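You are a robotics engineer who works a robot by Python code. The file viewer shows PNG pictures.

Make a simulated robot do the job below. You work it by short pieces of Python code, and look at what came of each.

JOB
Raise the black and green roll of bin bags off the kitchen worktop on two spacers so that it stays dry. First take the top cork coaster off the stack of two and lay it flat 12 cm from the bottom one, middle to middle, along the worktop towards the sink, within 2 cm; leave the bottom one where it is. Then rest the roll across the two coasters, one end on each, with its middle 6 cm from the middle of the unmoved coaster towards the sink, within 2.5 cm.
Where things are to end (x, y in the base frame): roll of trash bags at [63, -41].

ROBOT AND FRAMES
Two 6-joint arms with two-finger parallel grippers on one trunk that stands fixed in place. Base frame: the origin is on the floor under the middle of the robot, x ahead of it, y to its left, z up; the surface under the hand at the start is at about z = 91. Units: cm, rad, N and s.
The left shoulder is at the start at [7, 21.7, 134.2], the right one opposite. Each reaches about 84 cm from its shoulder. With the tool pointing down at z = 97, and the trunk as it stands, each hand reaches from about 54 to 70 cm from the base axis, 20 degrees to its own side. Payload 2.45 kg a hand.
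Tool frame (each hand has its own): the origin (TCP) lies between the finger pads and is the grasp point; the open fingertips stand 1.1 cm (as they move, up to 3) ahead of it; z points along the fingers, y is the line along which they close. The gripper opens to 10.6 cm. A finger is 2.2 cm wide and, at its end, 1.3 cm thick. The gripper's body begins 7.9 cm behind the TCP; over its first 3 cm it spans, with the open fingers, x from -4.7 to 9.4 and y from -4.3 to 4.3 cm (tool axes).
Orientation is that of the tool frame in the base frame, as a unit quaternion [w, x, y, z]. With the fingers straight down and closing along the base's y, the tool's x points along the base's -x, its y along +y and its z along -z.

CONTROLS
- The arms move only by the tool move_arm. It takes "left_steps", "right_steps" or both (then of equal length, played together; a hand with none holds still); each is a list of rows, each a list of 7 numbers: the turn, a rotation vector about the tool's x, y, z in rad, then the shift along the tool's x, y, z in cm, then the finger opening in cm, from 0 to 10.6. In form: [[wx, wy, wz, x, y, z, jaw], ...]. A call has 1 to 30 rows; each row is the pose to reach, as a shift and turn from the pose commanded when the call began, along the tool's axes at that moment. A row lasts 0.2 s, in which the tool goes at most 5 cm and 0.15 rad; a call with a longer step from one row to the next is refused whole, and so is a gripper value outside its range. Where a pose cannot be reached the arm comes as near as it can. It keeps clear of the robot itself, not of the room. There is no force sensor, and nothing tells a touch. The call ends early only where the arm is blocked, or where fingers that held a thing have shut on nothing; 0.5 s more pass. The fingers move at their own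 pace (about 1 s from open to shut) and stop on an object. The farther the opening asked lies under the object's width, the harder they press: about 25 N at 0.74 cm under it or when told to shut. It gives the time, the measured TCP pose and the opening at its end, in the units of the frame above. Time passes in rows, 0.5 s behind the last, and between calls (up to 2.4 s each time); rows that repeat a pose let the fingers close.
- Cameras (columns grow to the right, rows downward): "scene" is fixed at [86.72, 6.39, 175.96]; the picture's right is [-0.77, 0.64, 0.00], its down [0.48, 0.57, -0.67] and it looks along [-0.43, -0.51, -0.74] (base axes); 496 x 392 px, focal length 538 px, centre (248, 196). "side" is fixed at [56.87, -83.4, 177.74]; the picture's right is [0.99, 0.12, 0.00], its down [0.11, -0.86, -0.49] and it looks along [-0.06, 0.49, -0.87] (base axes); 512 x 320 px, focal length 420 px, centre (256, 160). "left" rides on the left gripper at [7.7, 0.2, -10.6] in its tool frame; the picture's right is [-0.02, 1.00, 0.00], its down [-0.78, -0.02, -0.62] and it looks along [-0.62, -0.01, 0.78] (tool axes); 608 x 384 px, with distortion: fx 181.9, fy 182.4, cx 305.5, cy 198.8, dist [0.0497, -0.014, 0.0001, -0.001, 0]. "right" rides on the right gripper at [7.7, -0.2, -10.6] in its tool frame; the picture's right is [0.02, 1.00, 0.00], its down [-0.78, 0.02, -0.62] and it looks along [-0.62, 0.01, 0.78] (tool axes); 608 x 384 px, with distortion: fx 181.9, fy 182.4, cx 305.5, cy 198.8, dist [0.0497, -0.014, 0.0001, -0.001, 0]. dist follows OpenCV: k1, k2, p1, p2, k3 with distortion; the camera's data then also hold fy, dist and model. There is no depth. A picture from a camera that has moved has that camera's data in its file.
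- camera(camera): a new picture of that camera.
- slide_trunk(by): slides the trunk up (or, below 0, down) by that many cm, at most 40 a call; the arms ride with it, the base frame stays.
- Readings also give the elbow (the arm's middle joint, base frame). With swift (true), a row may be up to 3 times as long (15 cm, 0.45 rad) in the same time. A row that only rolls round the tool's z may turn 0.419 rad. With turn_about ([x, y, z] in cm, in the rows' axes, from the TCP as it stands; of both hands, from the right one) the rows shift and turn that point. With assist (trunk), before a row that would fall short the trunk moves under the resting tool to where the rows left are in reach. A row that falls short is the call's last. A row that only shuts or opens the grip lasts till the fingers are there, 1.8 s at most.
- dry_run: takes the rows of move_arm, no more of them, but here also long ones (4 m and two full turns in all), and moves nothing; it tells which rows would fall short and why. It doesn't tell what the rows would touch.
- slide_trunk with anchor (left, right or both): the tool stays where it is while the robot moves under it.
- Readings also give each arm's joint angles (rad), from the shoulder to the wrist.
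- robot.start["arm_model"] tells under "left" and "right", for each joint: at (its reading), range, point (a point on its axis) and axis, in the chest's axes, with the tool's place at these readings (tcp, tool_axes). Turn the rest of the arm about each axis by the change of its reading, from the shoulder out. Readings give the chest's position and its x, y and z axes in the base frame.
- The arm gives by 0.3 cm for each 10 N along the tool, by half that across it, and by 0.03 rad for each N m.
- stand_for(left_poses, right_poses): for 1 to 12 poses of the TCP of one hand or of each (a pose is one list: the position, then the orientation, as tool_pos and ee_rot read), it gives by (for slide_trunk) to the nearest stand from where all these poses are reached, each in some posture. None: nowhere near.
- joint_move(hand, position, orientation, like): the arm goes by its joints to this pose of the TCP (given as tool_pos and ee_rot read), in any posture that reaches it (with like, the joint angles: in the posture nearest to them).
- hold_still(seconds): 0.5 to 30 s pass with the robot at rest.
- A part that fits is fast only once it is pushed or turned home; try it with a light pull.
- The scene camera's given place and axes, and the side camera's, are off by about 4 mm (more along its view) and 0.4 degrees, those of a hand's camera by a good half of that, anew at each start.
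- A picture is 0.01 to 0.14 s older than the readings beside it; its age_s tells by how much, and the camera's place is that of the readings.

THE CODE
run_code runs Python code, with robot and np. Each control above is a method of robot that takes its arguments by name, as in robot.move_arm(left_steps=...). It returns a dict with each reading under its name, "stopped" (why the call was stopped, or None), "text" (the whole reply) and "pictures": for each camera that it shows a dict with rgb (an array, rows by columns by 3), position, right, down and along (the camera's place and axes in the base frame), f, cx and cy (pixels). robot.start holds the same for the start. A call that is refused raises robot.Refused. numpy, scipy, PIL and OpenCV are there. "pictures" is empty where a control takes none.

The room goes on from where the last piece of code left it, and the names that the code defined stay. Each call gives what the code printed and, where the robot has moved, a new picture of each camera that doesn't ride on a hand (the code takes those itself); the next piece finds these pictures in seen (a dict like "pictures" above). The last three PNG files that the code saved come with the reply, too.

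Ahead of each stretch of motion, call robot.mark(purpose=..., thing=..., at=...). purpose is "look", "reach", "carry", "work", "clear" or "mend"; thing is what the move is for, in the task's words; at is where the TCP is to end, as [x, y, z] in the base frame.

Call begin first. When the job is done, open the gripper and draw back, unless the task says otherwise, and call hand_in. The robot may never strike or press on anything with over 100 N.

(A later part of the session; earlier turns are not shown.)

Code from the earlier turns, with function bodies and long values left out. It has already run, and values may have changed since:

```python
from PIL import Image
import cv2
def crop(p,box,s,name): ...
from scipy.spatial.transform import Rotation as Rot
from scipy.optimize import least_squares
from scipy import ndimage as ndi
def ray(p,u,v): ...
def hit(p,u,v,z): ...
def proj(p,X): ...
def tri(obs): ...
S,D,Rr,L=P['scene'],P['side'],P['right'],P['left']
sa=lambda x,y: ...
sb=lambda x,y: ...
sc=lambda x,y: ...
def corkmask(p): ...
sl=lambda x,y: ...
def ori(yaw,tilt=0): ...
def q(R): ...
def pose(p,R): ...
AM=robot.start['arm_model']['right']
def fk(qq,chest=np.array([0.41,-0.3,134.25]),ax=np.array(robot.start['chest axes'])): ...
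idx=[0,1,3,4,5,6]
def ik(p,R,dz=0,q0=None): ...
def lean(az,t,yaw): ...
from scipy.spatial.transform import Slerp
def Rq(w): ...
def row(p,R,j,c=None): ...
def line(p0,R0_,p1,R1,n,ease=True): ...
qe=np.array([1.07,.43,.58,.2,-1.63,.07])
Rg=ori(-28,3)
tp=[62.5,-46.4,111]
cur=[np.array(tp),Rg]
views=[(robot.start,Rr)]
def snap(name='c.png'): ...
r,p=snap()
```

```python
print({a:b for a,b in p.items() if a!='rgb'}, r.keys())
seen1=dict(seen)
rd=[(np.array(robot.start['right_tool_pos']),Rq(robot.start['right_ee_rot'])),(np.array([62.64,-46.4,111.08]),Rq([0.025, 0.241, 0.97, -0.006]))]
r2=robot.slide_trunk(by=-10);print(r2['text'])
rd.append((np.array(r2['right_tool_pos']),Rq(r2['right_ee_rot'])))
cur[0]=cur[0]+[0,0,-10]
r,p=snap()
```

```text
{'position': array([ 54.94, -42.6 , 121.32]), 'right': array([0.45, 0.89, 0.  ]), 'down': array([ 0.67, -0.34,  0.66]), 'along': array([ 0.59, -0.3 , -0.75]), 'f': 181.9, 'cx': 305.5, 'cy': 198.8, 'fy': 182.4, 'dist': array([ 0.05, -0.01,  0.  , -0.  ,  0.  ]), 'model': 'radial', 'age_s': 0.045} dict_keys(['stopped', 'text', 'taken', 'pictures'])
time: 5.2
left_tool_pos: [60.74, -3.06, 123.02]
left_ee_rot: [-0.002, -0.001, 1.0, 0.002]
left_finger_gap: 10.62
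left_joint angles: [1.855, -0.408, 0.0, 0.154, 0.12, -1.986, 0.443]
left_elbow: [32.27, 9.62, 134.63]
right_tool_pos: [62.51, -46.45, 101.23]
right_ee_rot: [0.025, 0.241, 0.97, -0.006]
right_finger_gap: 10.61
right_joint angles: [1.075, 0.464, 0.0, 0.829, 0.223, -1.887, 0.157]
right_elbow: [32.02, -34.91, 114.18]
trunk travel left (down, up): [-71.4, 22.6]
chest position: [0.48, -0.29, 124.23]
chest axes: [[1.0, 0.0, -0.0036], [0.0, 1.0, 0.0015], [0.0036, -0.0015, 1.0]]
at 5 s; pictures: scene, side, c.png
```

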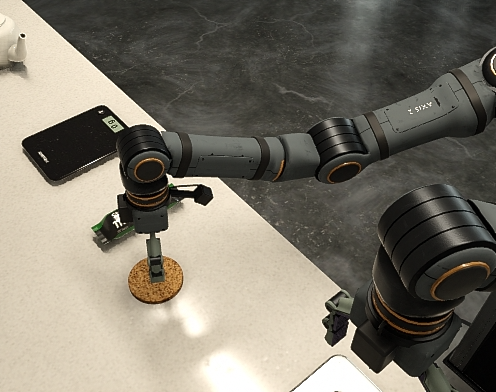

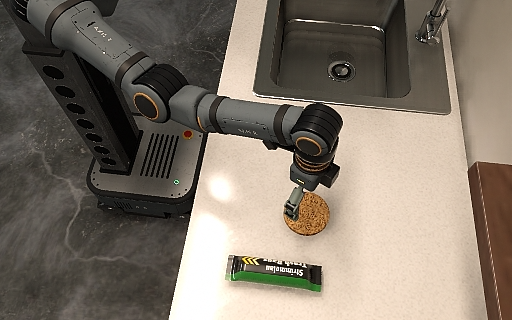

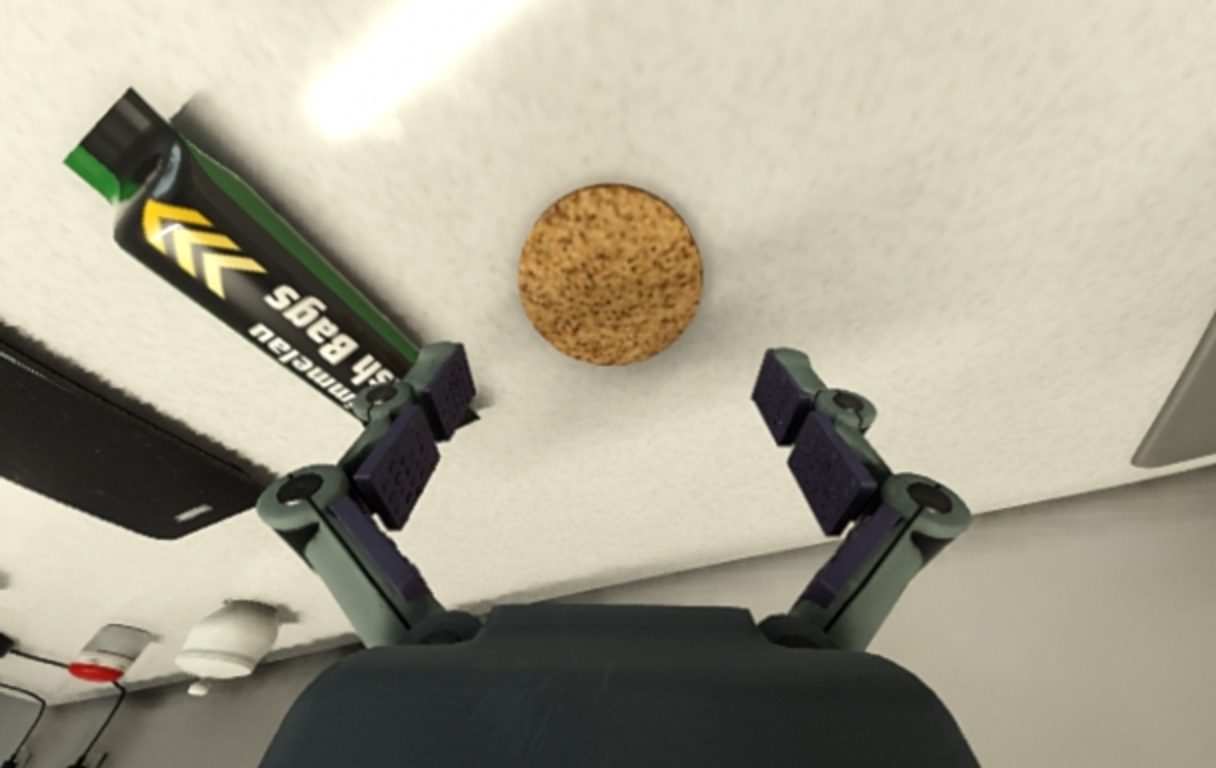

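```python
def avg(cam,n=6):
    ps=[robot.camera(camera=cam)['pictures'][cam] for _ in range(n)]
    p=dict(ps[-1]);p['rgb']=np.mean([a['rgb'] for a in ps],0).round().astype(np.uint8);return p
V=[views[0][1],views[1][1],avg('right')]
print(V[2]['position'],views[2][1]['position'])
crop(V[2],(250,80,362,192),9,'a.png')
im=Image.new('RGB',(1440,840))
im.paste(Image.fromarray(V[2]['rgb']).crop((190,160,250,230)).resize((720,840),Image.BICUBIC),(0,0))
im.paste(Image.fromarray(V[2]['rgb']).crop((365,160,425,230)).resize((720,840),Image.BICUBIC),(720,0))
im=Image.fromarray((255*(np.array(im)/255)**.6).astype(np.uint8))
from PIL import ImageDraw
dr=ImageDraw.Draw(im)
for sy,x0,o in ((-1,190,0),(1,365,720)):
    for sx in (-1,1):
        u,v=proj(V[2],rd[2][0]+rd[2][1].apply([1.1*sx,5.3*sy,1.1]))[0];print(sy,sx,u,v)
        u=(u+.5-x0)*12+o;v=(v+.5-160)*12;dr.ellipse((u-4,v-4,u+4,v+4),fill='red')
im.save('b.png')
def rim(p,c,r,z,n=72,w=1.0):
    a=p['rgb'].astype(float);B=a[...,2];pts=[]
    for th in np.linspace(0,2*np.pi,n,endpoint=False):
        rr=np.linspace(r-w,r+w,81);X=np.c_[c[0]+rr*np.cos(th),c[1]+rr*np.sin(th),np.full(81,z)]
        uv=proj(p,X);s=ndi.map_coordinates(B,[uv[:,1],uv[:,0]],order=1)
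        lo=s[:20].mean();hi=s[-20:].mean();t=(lo+hi)/2
        k=np.where(s<t)[0]
        if len(k)==0 or k[-1]==80 or hi-lo<50: continue
        k=k[-1];f=(t-s[k])/(s[k+1]-s[k]);pts.append(np.r_[uv[k]*(1-f)+uv[k+1]*f,th])
    return np.array(pts)
E=[rim(p,(63.0,-46.7),5,91.7) for p in V]
def circ(X):
    s=least_squares(lambda c:np.hypot(X[:,0]-c[0],X[:,1]-c[1])-c[2],[*X[:,:2].mean(0),5],loss='soft_l1',f_scale=.05);return s.x,np.std(s.fun)
np.set_printoptions(precision=3)
for z in (91,91.5,92,92.5):
    print(z,[circ(np.array([hit(p,u,v,z) for u,v,_ in e])) for p,e in zip(V,E)])
crop(S,(122,248,190,312),14,'c.png')
```

```text
[ 55.18 -42.58 111.24] [ 55.18 -42.58 111.24]
-1 -1 236.2529463160907 194.99143153425504
-1 1 229.45999044221492 170.35601134706977
1 -1 369.76045782398376 197.1503391133679
1 1 377.1496696828435 173.04543713294566
91 [(array([ 63.352, -46.616,   5.321]), np.float64(0.10305111592827049)), (array([ 63.177, -46.761,   5.301]), np.float64(0.03821981246289996)), (array([ 63.557, -46.88 ,   5.409]), np.float64(0.04480554556140863))]
91.5 [(array([ 62.993, -46.597,   5.259]), np.float64(0.10182441283028008)), (array([ 63.041, -46.692,   5.213]), np.float64(0.03758794411776405)), (array([ 63.35 , -46.773,   5.275]), np.float64(0.043698631228962205))]
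92 [(array([ 62.634, -46.577,   5.196]), np.float64(0.10059787418901367)), (array([ 62.905, -46.624,   5.126]), np.float64(0.03695615066135192)), (array([ 63.143, -46.667,   5.142]), np.float64(0.042591688516575056))]
92.5 [(array([ 62.275, -46.557,   5.133]), np.float64(0.09937142412137581)), (array([ 62.769, -46.555,   5.039]), np.float64(0.03632443119218753)), (array([ 62.936, -46.561,   5.008]), np.float64(0.041484718586539106))]
at 5 s; pictures: a.png, b.png, c.png
```

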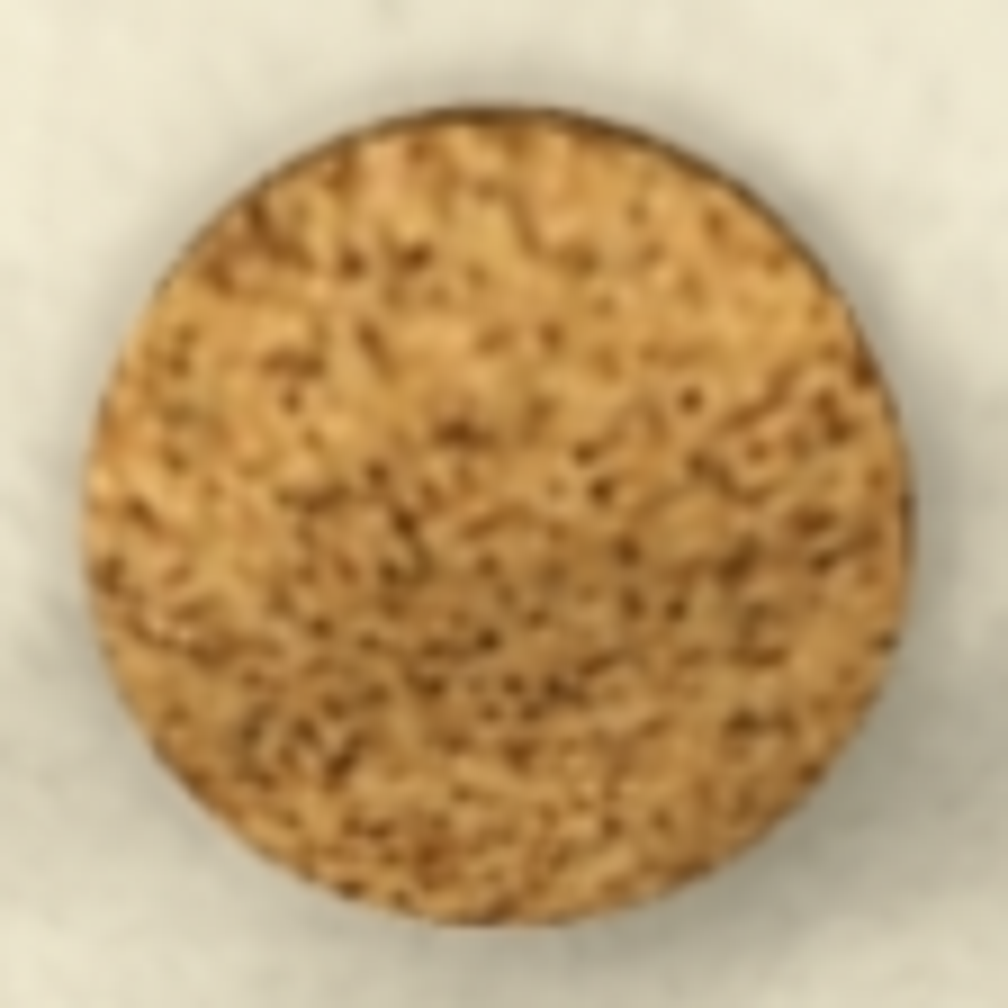

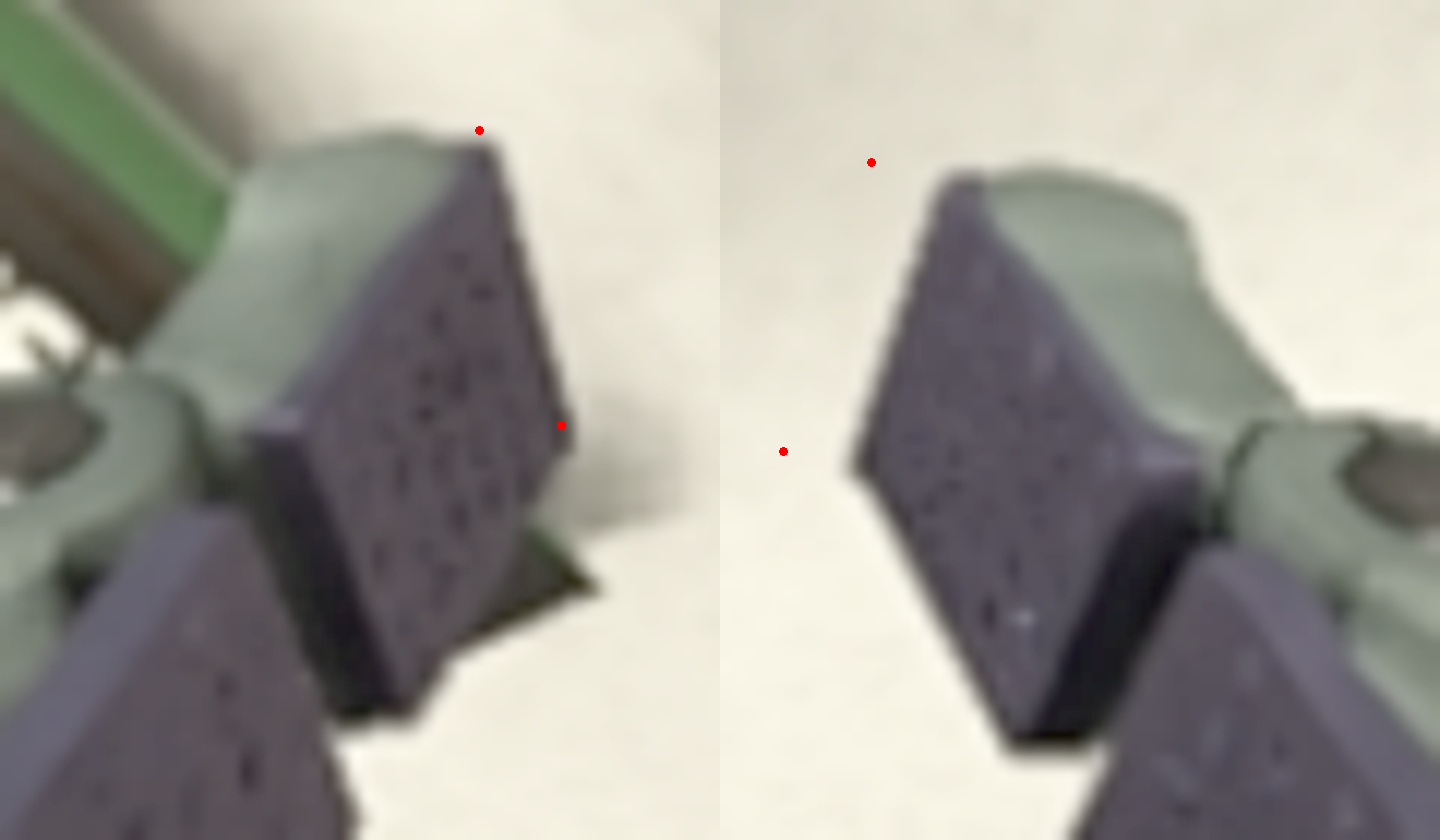

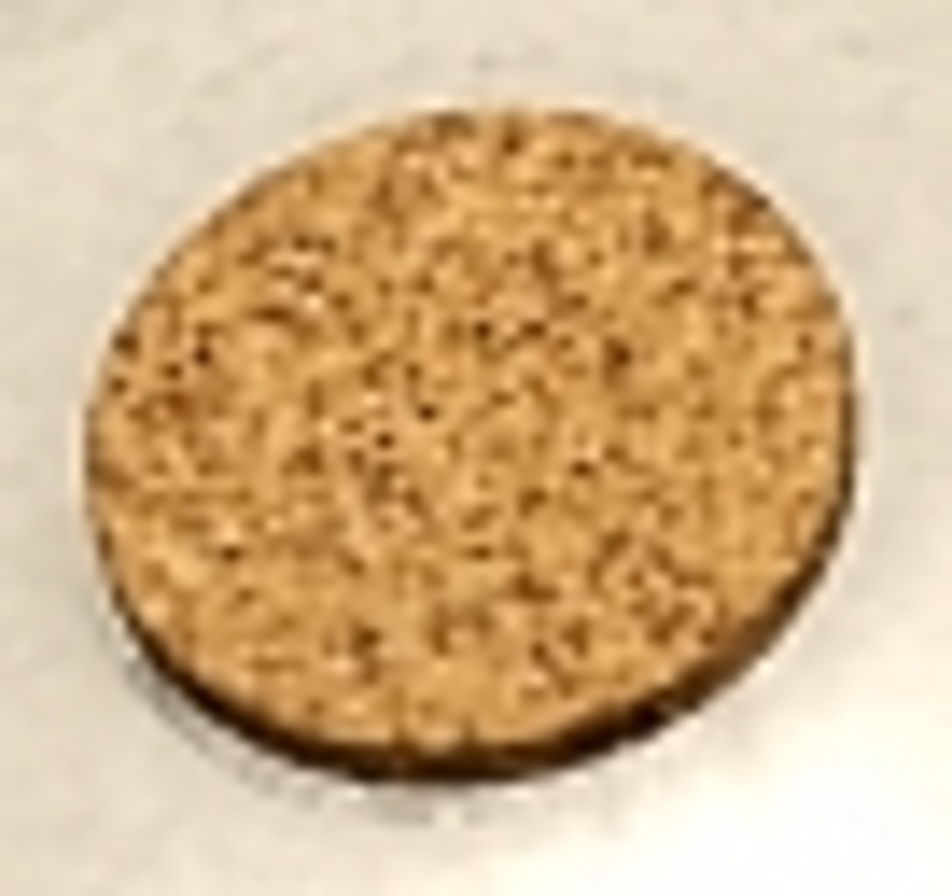

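```python
# nominal hand camera in tool frame
p0=V[0];Rt=rd[0][1]
for p,(tp_,Rt) in zip(V,rd):
    print(Rt.inv().apply(p['position']-tp_),Rt.inv().apply(p['right']),Rt.inv().apply(p['along']))
HC=dict(V[0]);Rt=rd[0][1]
for k in ('right','down','along'): HC[k]=np.mean([R_.inv().apply(p[k]) for p,(_,R_) in zip(V,rd)],0)
HC['position']=np.array([7.7,-.2,-10.6])
def hitx(p,u,v,x,ax=0):
    d=ray(p,u,v);return p['position']+d*(x-p['position'][ax])/d[ax]
for n,(u,v) in dict(bigL=(300,487),bigR=(930,497),baseL=(445,630),baseR=(792,634),smL=(380,397),smR=(846,403)).items(): print(n,hitx(HC,u/2-.5,v/2-.5,1.2))
pad={'L+tip':(190+495/12-.5,160+140/12-.5),'L-tip':(190+575/12-.5,160+445/12-.5),'L+top':(190+297/12-.5,160+428/12-.5),'L-top':(190+412/12-.5,160+722/12-.5),
'R+tip':(365+222/12-.5,160+174/12-.5),'R-tip':(365+127/12-.5,160+470/12-.5),'R+top':(365+425/12-.5,160+470/12-.5),'R-top':(365+295/12-.5,160+755/12-.5)}
for k,(u,v) in pad.items(): print(k,(round(u,1),round(v,1)),hitx(HC,u,v,1.1 if k[1]=='+' else -1.1),hitx(HC,u,v,5.3 if k[0]=='R' else -5.3,1))
# texture scale between views
def ortho(p,c,z,half=6,res=0.04):
    g=np.arange(-half,half,res);X,Y=np.meshgrid(c[0]+g,c[1]+g);uv=proj(p,np.c_[X.ravel(),Y.ravel(),np.full(X.size,z)])
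    return cv2.remap(p['rgb'],uv[:,0].reshape(X.shape).astype(np.float32),uv[:,1].reshape(X.shape).astype(np.float32),cv2.INTER_CUBIC)
def reg(pa,pb,z,c=(63,-46.65)):
    A=ortho(pa,c,z)[...,1].astype(np.float32);B=ortho(pb,c,z)[...,1].astype(np.float32)
    A=cv2.GaussianBlur(A,(0,0),1.5)-cv2.GaussianBlur(A,(0,0),9);B=cv2.GaussianBlur(B,(0,0),2.5)-cv2.GaussianBlur(B,(0,0),9)
    yy,xx=np.mgrid[:300,:300];m=(np.hypot(xx-150,yy-150)<100).astype(np.uint8)
    sh,_=cv2.phaseCorrelate(A*m,B*m)
    best=None
    for dx in (-5,0,5):
      for dy in (-5,0,5):
        try:
            cc,W=cv2.findTransformECC(A,B,np.array([[1,0,dx],[0,1,dy]],np.float32),cv2.MOTION_AFFINE,(3,200,1e-7),m,1)
            if best is None or cc>best[0]: best=(cc,W)
        except: pass
    cc,W=best
    return cc,W[:,:2].ravel(),(W@[150,150,1]-150)*.04
for z in (91.5,92,92.5): print(z,reg(V[1],V[2],z))
```

```text
[  7.761  -0.026 -10.524] [ 0.024  1.    -0.001] [-0.621  0.016  0.784]
[  8.045  -0.241 -10.668] [ 0.02   1.    -0.002] [-0.621  0.014  0.784]
[  7.763  -0.006 -10.423] [0.02 1.   0.  ] [-0.621  0.012  0.784]
bigL [ 1.2   -6.623 -5.557]
bigR [ 1.2    6.783 -5.613]
baseL [ 1.2   -2.666 -8.27 ]
baseR [ 1.2    2.788 -8.291]
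smL [ 1.2   -6.501 -2.494]
smR [ 1.2    6.621 -2.425]
L+tip (230.8, 171.2) [ 1.1   -5.293  0.705] [ 1.091 -5.3    0.721]
L-tip (237.4, 196.6) [-1.1   -5.279  0.643] [-1.136 -5.3    0.689]
L+top (214.2, 195.2) [ 1.1   -5.358 -2.07 ] [ 1.174 -5.3   -2.166]
L-top (223.8, 219.7) [-1.1   -5.438 -1.866] [-0.868 -5.3   -2.097]
R+tip (383.0, 174.0) [1.1   5.462 0.701] [1.289 5.3   0.377]
R-tip (375.1, 198.7) [-1.1    5.465  0.664] [-0.843  5.3    0.335]
R+top (399.9, 198.7) [ 1.1    5.512 -2.114] [ 1.345  5.3   -2.429]
R-top (389.1, 222.4) [-1.1    5.627 -1.901] [-0.606  5.3   -2.39 ]
91.5 (0.9864095190356353, array([ 1.012, -0.   , -0.001,  1.012], dtype=float32), array([ 0.362, -0.098]))
92 (0.9853647262430826, array([ 1.003,  0.   , -0.001,  1.003], dtype=float32), array([ 0.29, -0.06]))
92.5 (0.9843315567253242, array([ 0.993,  0.   , -0.001,  0.994], dtype=float32), array([ 0.215, -0.022]))
at 5 s; pictures: none, as the robot has not moved
```

```python
Lp=avg('left')
im=Image.new('RGB',(1440,840))
im.paste(Image.fromarray(Lp['rgb']).crop((190,160,250,230)).resize((720,840),Image.BICUBIC),(0,0))
im.paste(Image.fromarray(Lp['rgb']).crop((365,160,425,230)).resize((720,840),Image.BICUBIC),(720,0))
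Image.fromarray((255*(np.array(im)/255)**.6).astype(np.uint8)).save('a.png')
def cropg(p,box,s,name,g=.6):
    im=Image.fromarray(p['rgb']).crop(box);im=im.resize((im.width*s,im.height*s),Image.BICUBIC)
    Image.fromarray((255*(np.array(im)/255)**g).astype(np.uint8)).save(name)
cropg(S,(325,220,385,305),12,'b.png')
cropg(S,(215,20,315,135),9,'c.png')
a=fk([1.07, 0.464, 0.0, 0.838, 0.225, -1.888, 0.159],np.array([0.56,-.28,134.22]),np.array([[1.0, 0.0001, -0.004], [-0.0001, 1.0, 0.0017], [0.004, -0.0017, 1.0]]))
def fkr(r): return fk(r['right_joint angles'],np.array(r['chest position']),np.array(r['chest axes']))
b=fkr(r2);print(a[0],b[0],b[0]-a[0])
def cylfit(p,e,ztop,T=1.15):
    def f(c):
        out=[]
        for u,v,_ in e:
            d=[np.hypot(*(hit(p,u,v,z)[:2]-c[:2])) for z in (ztop,ztop-T/2,ztop-T)]
            out.append(min(d)-c[2])
        return out
    s=least_squares(f,[63,-46.7,5],loss='soft_l1',f_scale=.05);return s.x,np.std(s.fun).round(3)
for T in (0.8,1,1.2,1.5): print(T,[cylfit(p,e,92.2,T) for p,e in zip(V,E)])
```

```text
[ 62.201 -46.166 111.457] [ 62.123 -46.246 101.495] [-0.078 -0.08  -9.963]
0.8 [(array([ 62.714, -46.564,   5.026]), np.float64(0.038)), (array([ 62.886, -46.614,   5.07 ]), np.float64(0.027)), (array([ 63.114, -46.652,   5.055]), np.float64(0.026))]
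1 [(array([ 62.769, -46.568,   4.994]), np.float64(0.041)), (array([ 62.895, -46.619,   5.065]), np.float64(0.028)), (array([ 63.127, -46.658,   5.047]), np.float64(0.028))]
1.2 [(array([ 62.824, -46.575,   4.962]), np.float64(0.055)), (array([ 62.904, -46.624,   5.06 ]), np.float64(0.029)), (array([ 63.138, -46.664,   5.039]), np.float64(0.033))]
1.5 [(array([ 62.902, -46.588,   4.914]), np.float64(0.084)), (array([ 62.916, -46.631,   5.053]), np.float64(0.034)), (array([ 63.154, -46.672,   5.03 ]), np.float64(0.044))]
at 5 s; pictures: a.png, b.png, c.png
```

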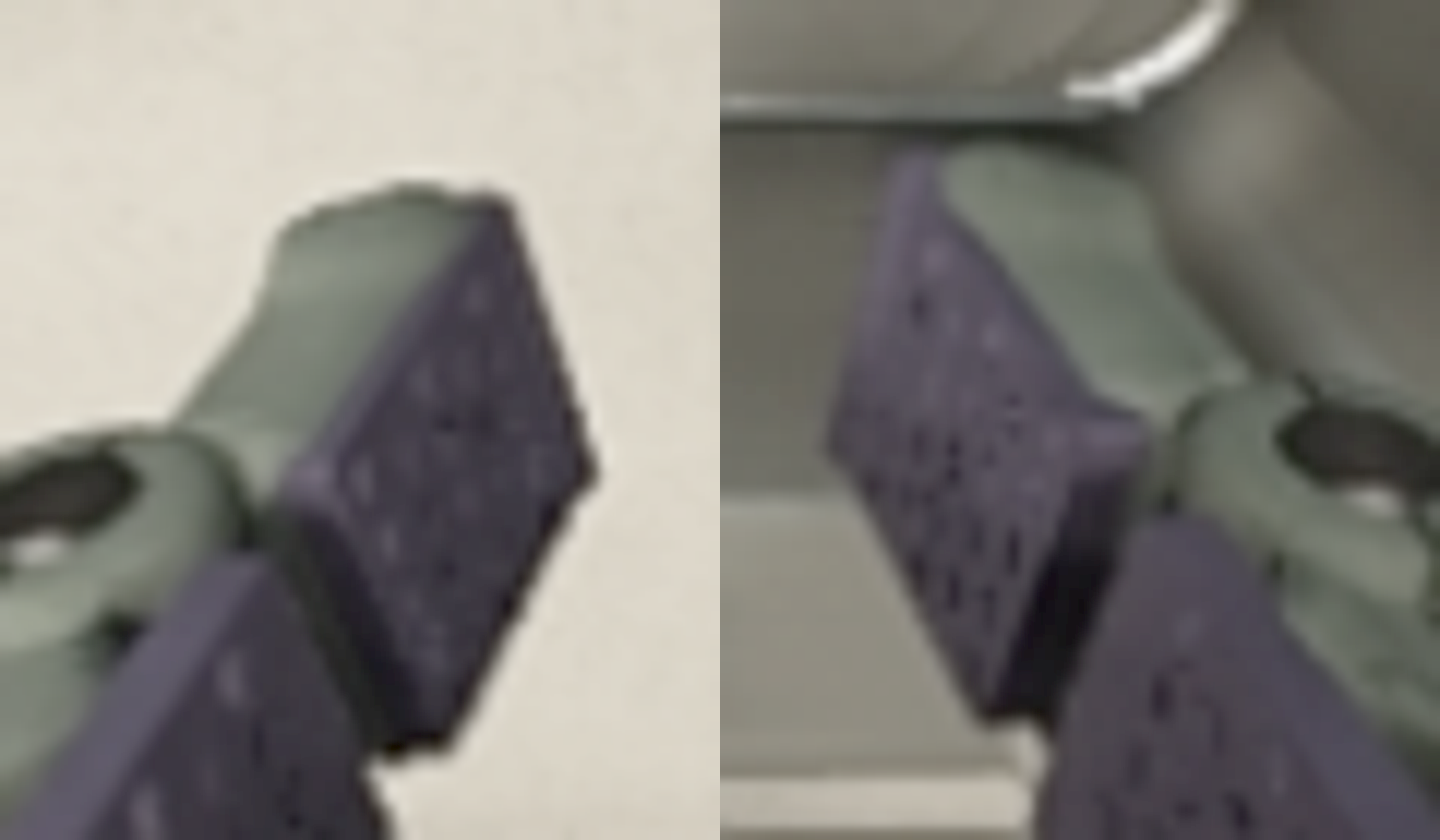

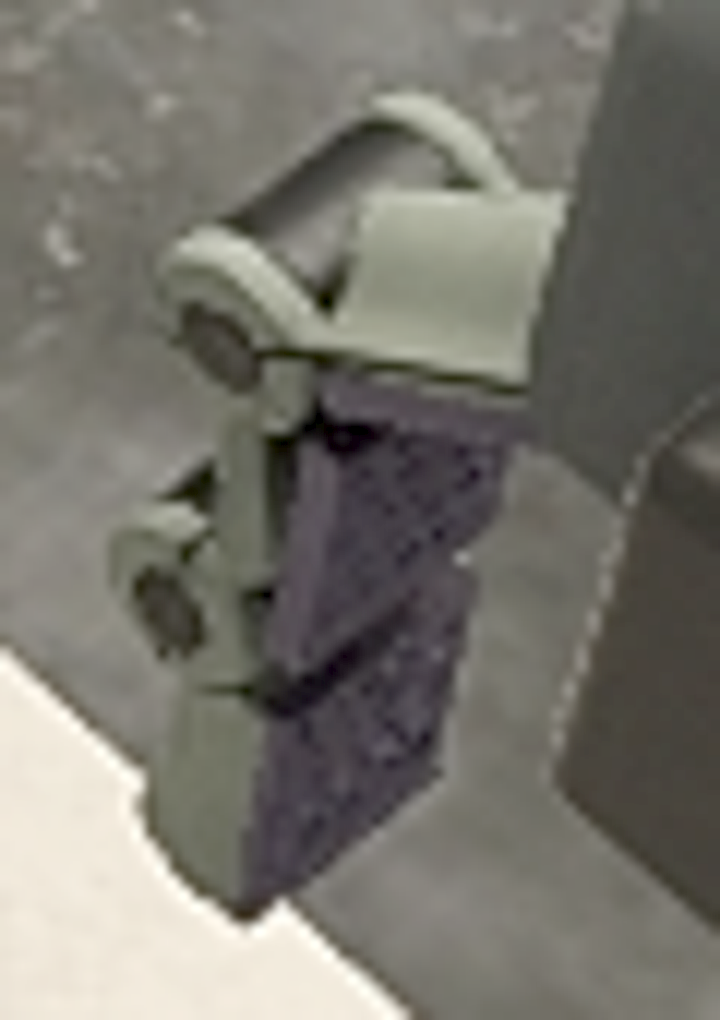

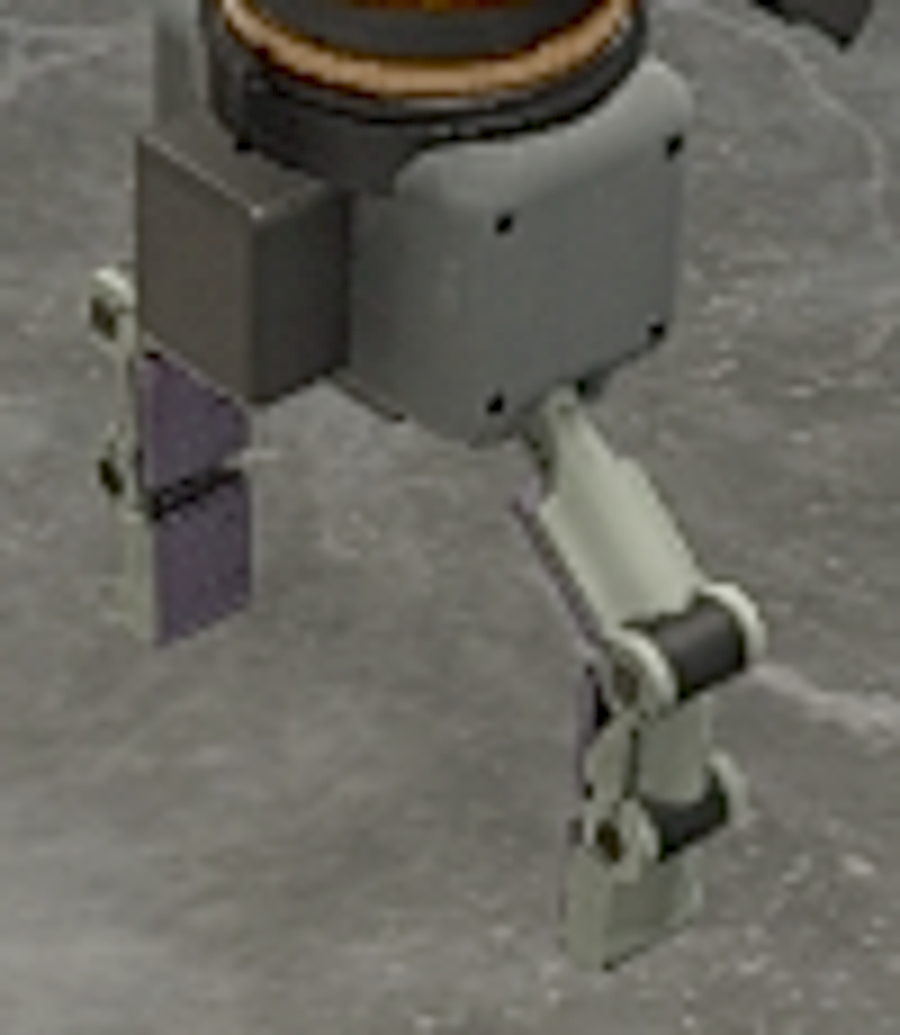

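```python
for p,c in ((S,(64.45,-46.8)),(D,(63.45,-46.85)),(L,(62.8,-46.4))):
    e=rim(p,c,5.1,91.7,w=1.3)
    print([(T,cylfit(p,e,92.1,T)) for T in (.8,1,1.2,1.4)])
def go(path,jaw,**k):
    global cur
    js=jaw if hasattr(jaw,'__len__') else [jaw]*len(path)
    rows=[row(p,R,j) for (p,R),j in zip(path,js)]
    d=robot.dry_run(right_steps=rows)['text']
    if 'fall short' in d and 'would fall short' in d: print('DRY:',d); return None
    r=robot.move_arm(right_steps=rows,**k);cur=[np.array(path[-1][0],float),path[-1][1]]
    print(r['stopped'],*[(k_,r[k_]) for k_ in r if k_.startswith('right') or k_ in('time','chest position')],sep='\n');return r
robot.mark(purpose='reach',thing='top cork coaster',at=[63.03,-46.86,92.9])
r3=go(line(*cur,[63.03,-46.86,92.9],Rg,7),10.6)
if r3:
    V.append(avg('right'));crop(V[-1],(200,90,412,260),6,'a.png');print(fkr(r3)[0]-fkr(r2)[0],V[-1]['position'])
```

```text
[(0.8, (array([ 64.464, -46.855,   5.082]), np.float64(0.049))), (1, (array([ 64.438, -46.911,   5.046]), np.float64(0.051))), (1.2, (array([ 64.412, -46.967,   5.01 ]), np.float64(0.062))), (1.4, (array([ 64.387, -47.021,   4.972]), np.float64(0.078)))]
[(0.8, (array([ 63.458, -46.825,   5.069]), np.float64(0.055))), (1, (array([ 63.462, -46.789,   5.047]), np.float64(0.059))), (1.2, (array([ 63.466, -46.754,   5.024]), np.float64(0.065))), (1.4, (array([ 63.47 , -46.72 ,   5.001]), np.float64(0.074)))]
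[(0.8, (array([ 63.253, -46.335,   5.01 ]), np.float64(0.043))), (1, (array([ 63.263, -46.409,   4.967]), np.float64(0.046))), (1.2, (array([ 63.268, -46.48 ,   4.921]), np.float64(0.063))), (1.4, (array([ 63.273, -46.55 ,   4.875]), np.float64(0.088)))]
None
('time', 7.1)
('right_tool_pos', [63.01, -46.91, 92.9])
('right_ee_rot', [0.023, 0.242, 0.97, -0.005])
('right_finger_gap', 10.61)
('right_joint angles', [1.023, 0.445, 0.0, 0.667, 0.223, -1.677, 0.138])
('right_elbow', [31.44, -34.57, 112.78])
("right joints allow a turn about the tool's z of", [2.793, -3.142])
('chest position', [0.44, -0.23, 124.12])
[ 0.493 -0.399 -8.236] [ 55.61 -43.14 103.2 ]
at 7 s; pictures: scene, side, a.png
```

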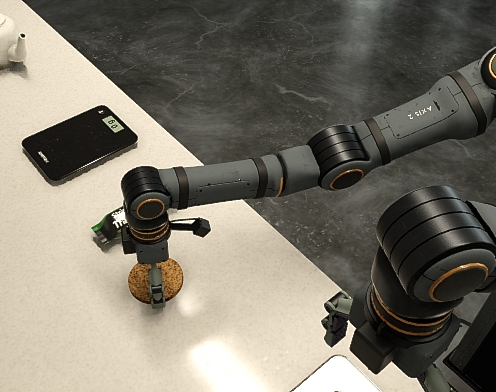

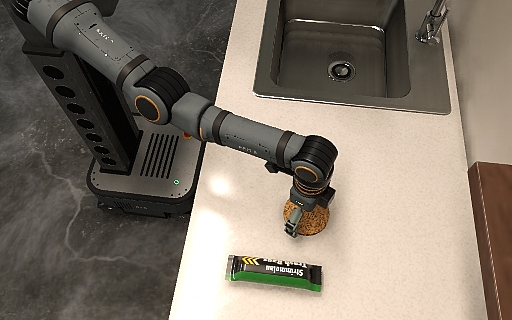

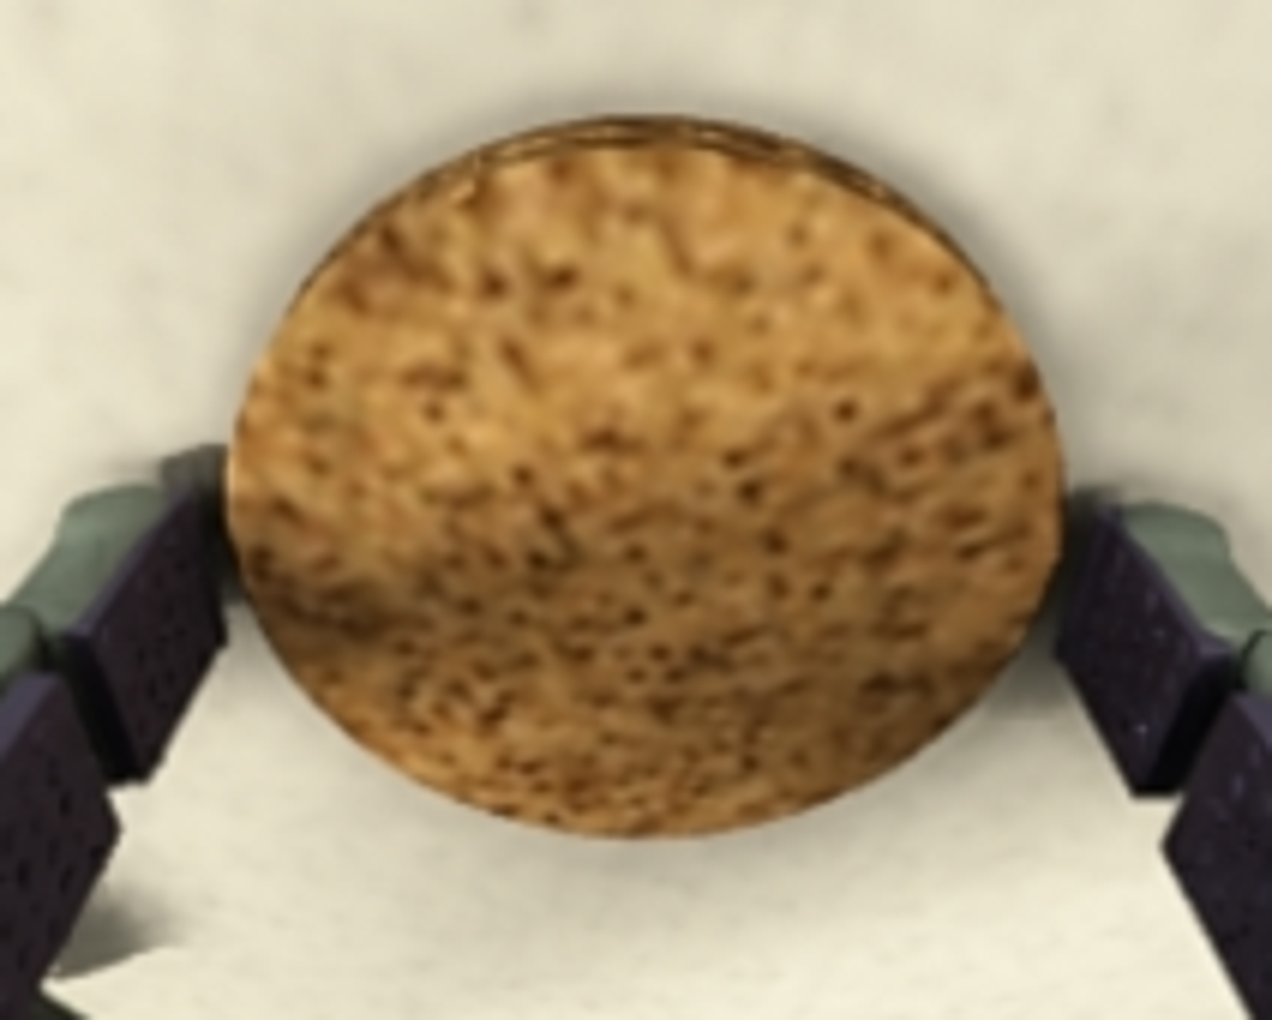

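```python
for z in (92.0,92.3,92.6): print(z,reg(V[2],V[3],z),reg(V[1],V[3],z))
p=V[3];a=p['rgb'].astype(float)
sat=(a[...,0]-a[...,2])
def rim2(p,c,z,ths):
    a=p['rgb'].astype(float);sat=(a[...,0]-a[...,2]);pts=[]
    for th in ths:
        rr=np.linspace(4.65,5.4,61);X=np.c_[c[0]+rr*np.cos(th),c[1]+rr*np.sin(th),np.full(61,z)]
        uv=proj(p,X);s=np.stack([ndi.map_coordinates(a[...,k],[uv[:,1],uv[:,0]],order=3) for k in range(3)],1)
        g=np.linalg.norm(np.gradient(s,axis=0),axis=1);k=np.argmax(g);pts.append(np.r_[uv[k],th])
    return np.array(pts)
e=rim2(p,(63.05,-46.7),92.4,np.radians(-28+np.linspace(-125,125,70)))
for z in (92.2,92.3,92.4,92.5): print(z,circ(np.array([hit(p,u,v,z) for u,v,_ in e])))
for z in (92.3,92.4,92.5,92.6):
    T={k:hit(p,*pad[k],z+(-.055 if k[1]=='+' else .055)) for k in pad if 'tip' in k}
    print(z,np.linalg.norm(T['L+tip']-T['R+tip']),np.linalg.norm(T['L-tip']-T['R-tip']),np.mean(list(T.values()),0))
crop(p,(270,102,350,127),16,'a.png')
print(a[105:120,300:314].mean(1).round())
for z in (92.35,91.85,91.75,91.35,91.15): print(z,proj(p,[63.07-5*.883,-46.7+5*.469,z]))
cropg(avg('scene'),(122,248,190,318),14,'b.png',.8);cropg(avg('side'),(275,190,340,250),14,'c.png',.8)
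```

```text
92.0 (0.9751945423408265, array([1.023, 0.001, 0.001, 1.023], dtype=float32), array([ 0.034, -0.118])) (0.9761827461223432, array([1.026, 0.001, 0.   , 1.026], dtype=float32), array([ 0.331, -0.18 ]))
92.3 (0.9729311124980644, array([1.011, 0.001, 0.001, 1.011], dtype=float32), array([-0.042, -0.085])) (0.975170522371054, array([1.008, 0.001, 0.001, 1.009], dtype=float32), array([ 0.207, -0.123]))
92.6 (0.9702236008340948, array([0.999, 0.001, 0.001, 0.999], dtype=float32), array([-0.12, -0.05])) (0.973386551715403, array([0.99 , 0.002, 0.001, 0.991], dtype=float32), array([ 0.08 , -0.064]))
92.2 (array([ 63.103, -46.776,   5.075]), np.float64(0.06830106538120793))
92.3 (array([ 63.035, -46.743,   5.028]), np.float64(0.06767938382525114))
92.4 (array([ 62.967, -46.709,   4.982]), np.float64(0.06705768474871217))
92.5 (array([ 62.899, -46.676,   4.936]), np.float64(0.06643596777726468))
92.3 10.738864117929845 10.773058369386327 [ 63.028 -46.745  92.3  ]
92.4 10.640837060714599 10.673721731586532 [ 62.96  -46.712  92.4  ]
92.5 10.54281000349936 10.574385093786765 [ 62.892 -46.679  92.5  ]
92.6 10.444782946284123 10.47504845598698 [ 62.824 -46.646  92.6  ]
[[187. 178. 156.]
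 [182. 173. 152.]
 [181. 172. 150.]
 [180. 167. 145.]
 [123. 104.  77.]
 [ 90.  63.  32.]
 [108.  76.  40.]
 [113.  79.  41.]
 [100.  64.  23.]
 [122.  82.  36.]
 [155. 112.  57.]
 [162. 116.  56.]
 [165. 117.  55.]
 [172. 124.  61.]
 [180. 132.  69.]]
92.35 [[310.493 115.214]]
91.85 [[310.316 112.438]]
91.75 [[310.282 111.905]]
91.35 [[310.151 109.847]]
91.15 [[310.088 108.858]]
at 7 s; pictures: a.png, b.png, c.png
```

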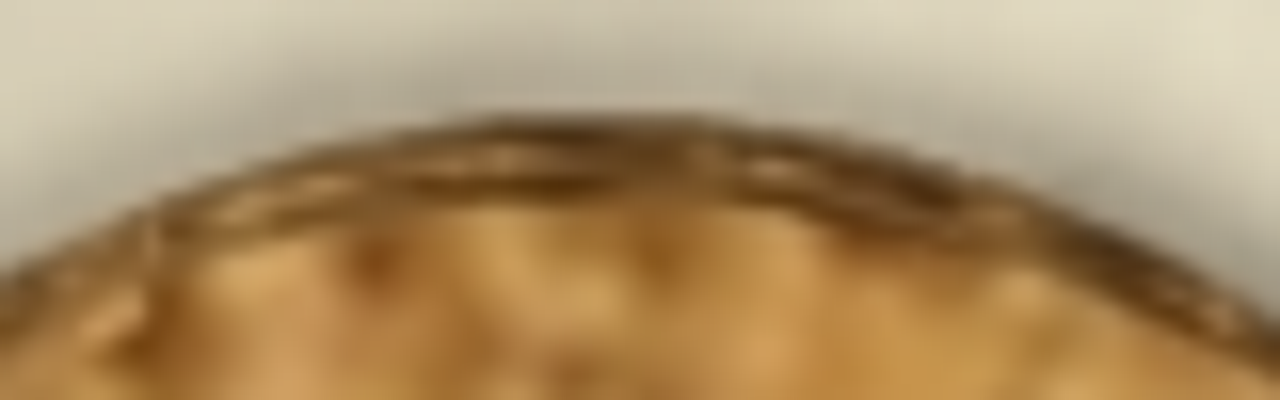

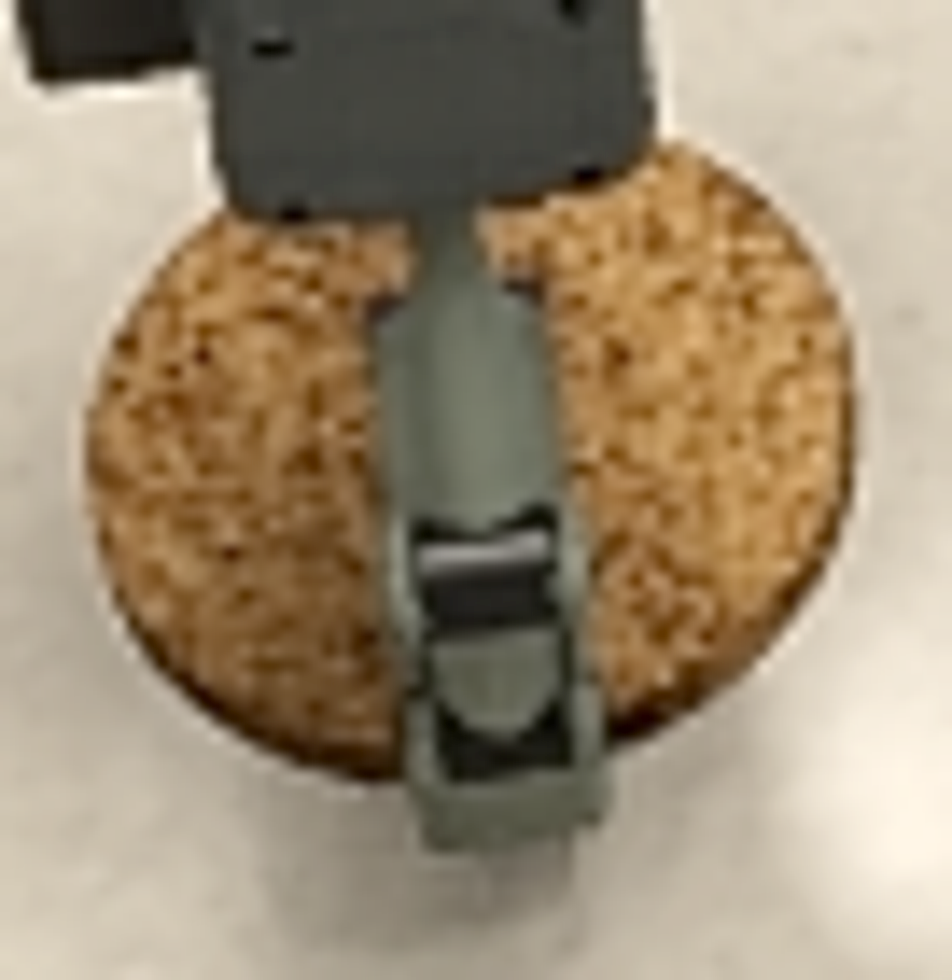

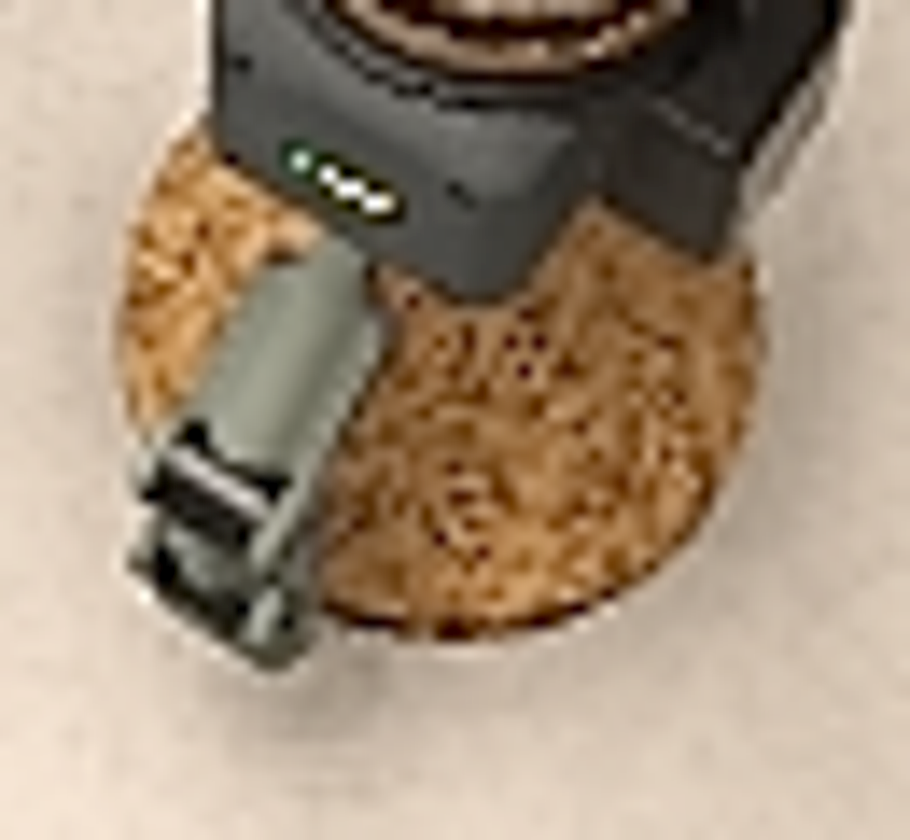

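```python
r4=go([tuple(cur)],9.55)
V.append(avg('right'));cropg(V[-1],(200,90,412,260),6,'a.png',.7)
def pads(p,name):
    im=Image.new('RGB',(1440,840))
    im.paste(Image.fromarray(p['rgb']).crop((200,150,260,220)).resize((720,840),Image.BICUBIC),(0,0))
    im.paste(Image.fromarray(p['rgb']).crop((355,150,415,220)).resize((720,840),Image.BICUBIC),(720,0))
    Image.fromarray((255*(np.array(im)/255)**.55).astype(np.uint8)).save(name)
pads(V[-1],'b.png')
```

```text
None
('time', 8.3)
('right_tool_pos', [62.96, -46.88, 92.88])
('right_ee_rot', [0.027, 0.242, 0.97, -0.007])
('right_finger_gap', 9.88)
('right_joint angles', [1.009, 0.447, 0.0, 0.691, 0.227, -1.681, 0.143])
('right_elbow', [31.17, -34.59, 112.32])
("right joints allow a turn about the tool's z of", [2.793, -3.142])
('chest position', [0.43, -0.23, 124.12])
at 8 s; pictures: scene, side, a.png, b.png
```

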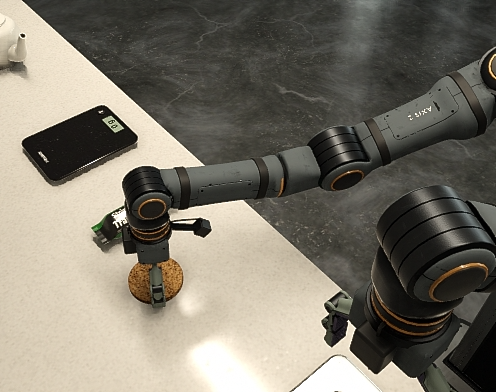

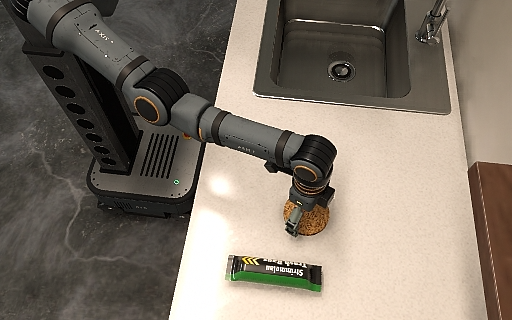

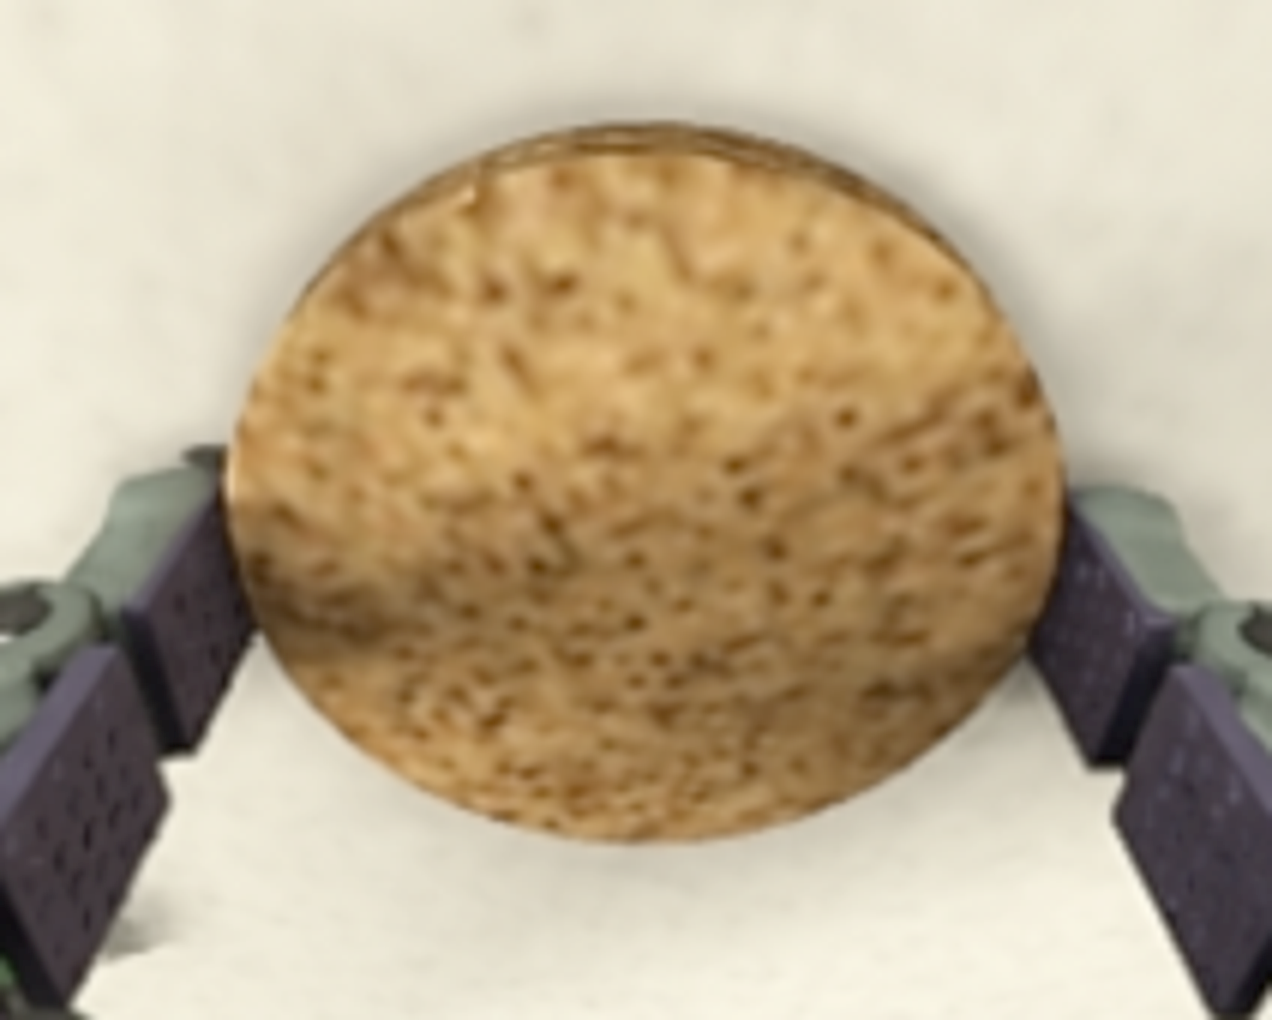

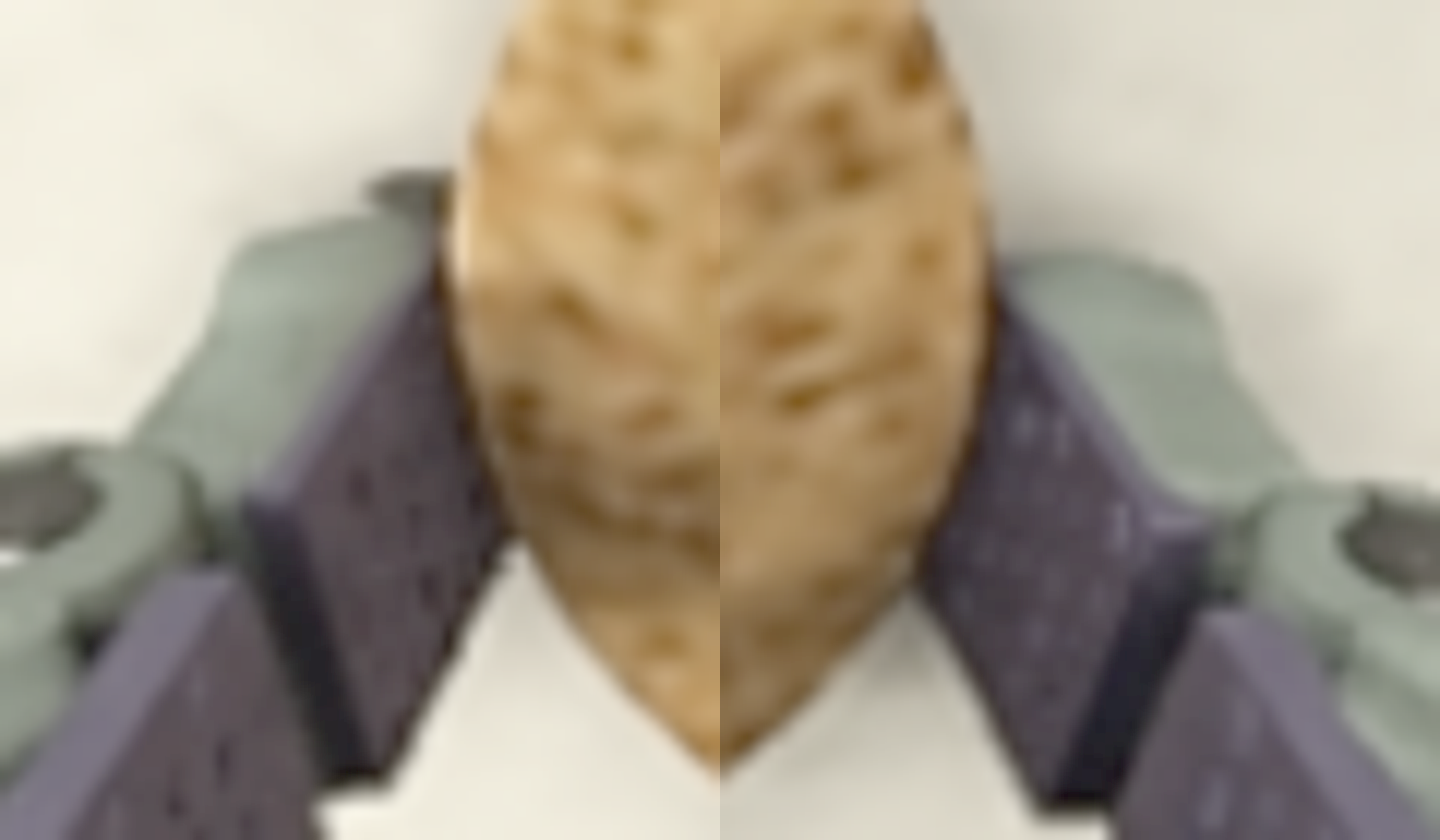

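```python
def bez(pts,R0_,R1,n):
    pts=np.array(pts,float);s=Slerp([0,1],Rot.concatenate([R0_,R1]));out=[]
    for t in np.arange(1,n+1)/n:
        t=t*t*(3-2*t);a=pts.copy()
        while len(a)>1: a=a[:-1]*(1-t)+a[1:]*t
        out.append((a[0],s(t)))
    return out
robot.mark(purpose='carry',thing='top cork coaster',at=[63.03,-34.86,92.4])
c=cur[0]
r5=go(bez([c,c+[0,0,3],c+[0,5,3.2]],Rg,Rg,6),9.55)
V.append(avg('right'));cropg(V[-1],(150,70,432,260),4,'a.png',.8)
cropg(avg('scene'),(115,240,215,340),9,'b.png',.8);cropg(avg('side'),(270,150,360,250),9,'c.png',.8)
```

```text
None
('time', 10.0)
('right_tool_pos', [63.14, -41.77, 96.11])
('right_ee_rot', [0.025, 0.242, 0.97, -0.007])
('right_finger_gap', 9.88)
('right_joint angles', [0.955, 0.382, 0.0, 0.911, 0.215, -1.834, 0.241])
('right_elbow', [31.4, -32.95, 110.5])
("right joints allow a turn about the tool's z of", [2.618, -3.142])
('chest position', [0.44, -0.22, 124.12])
at 10 s; pictures: scene, side, a.png, b.png, c.png
```

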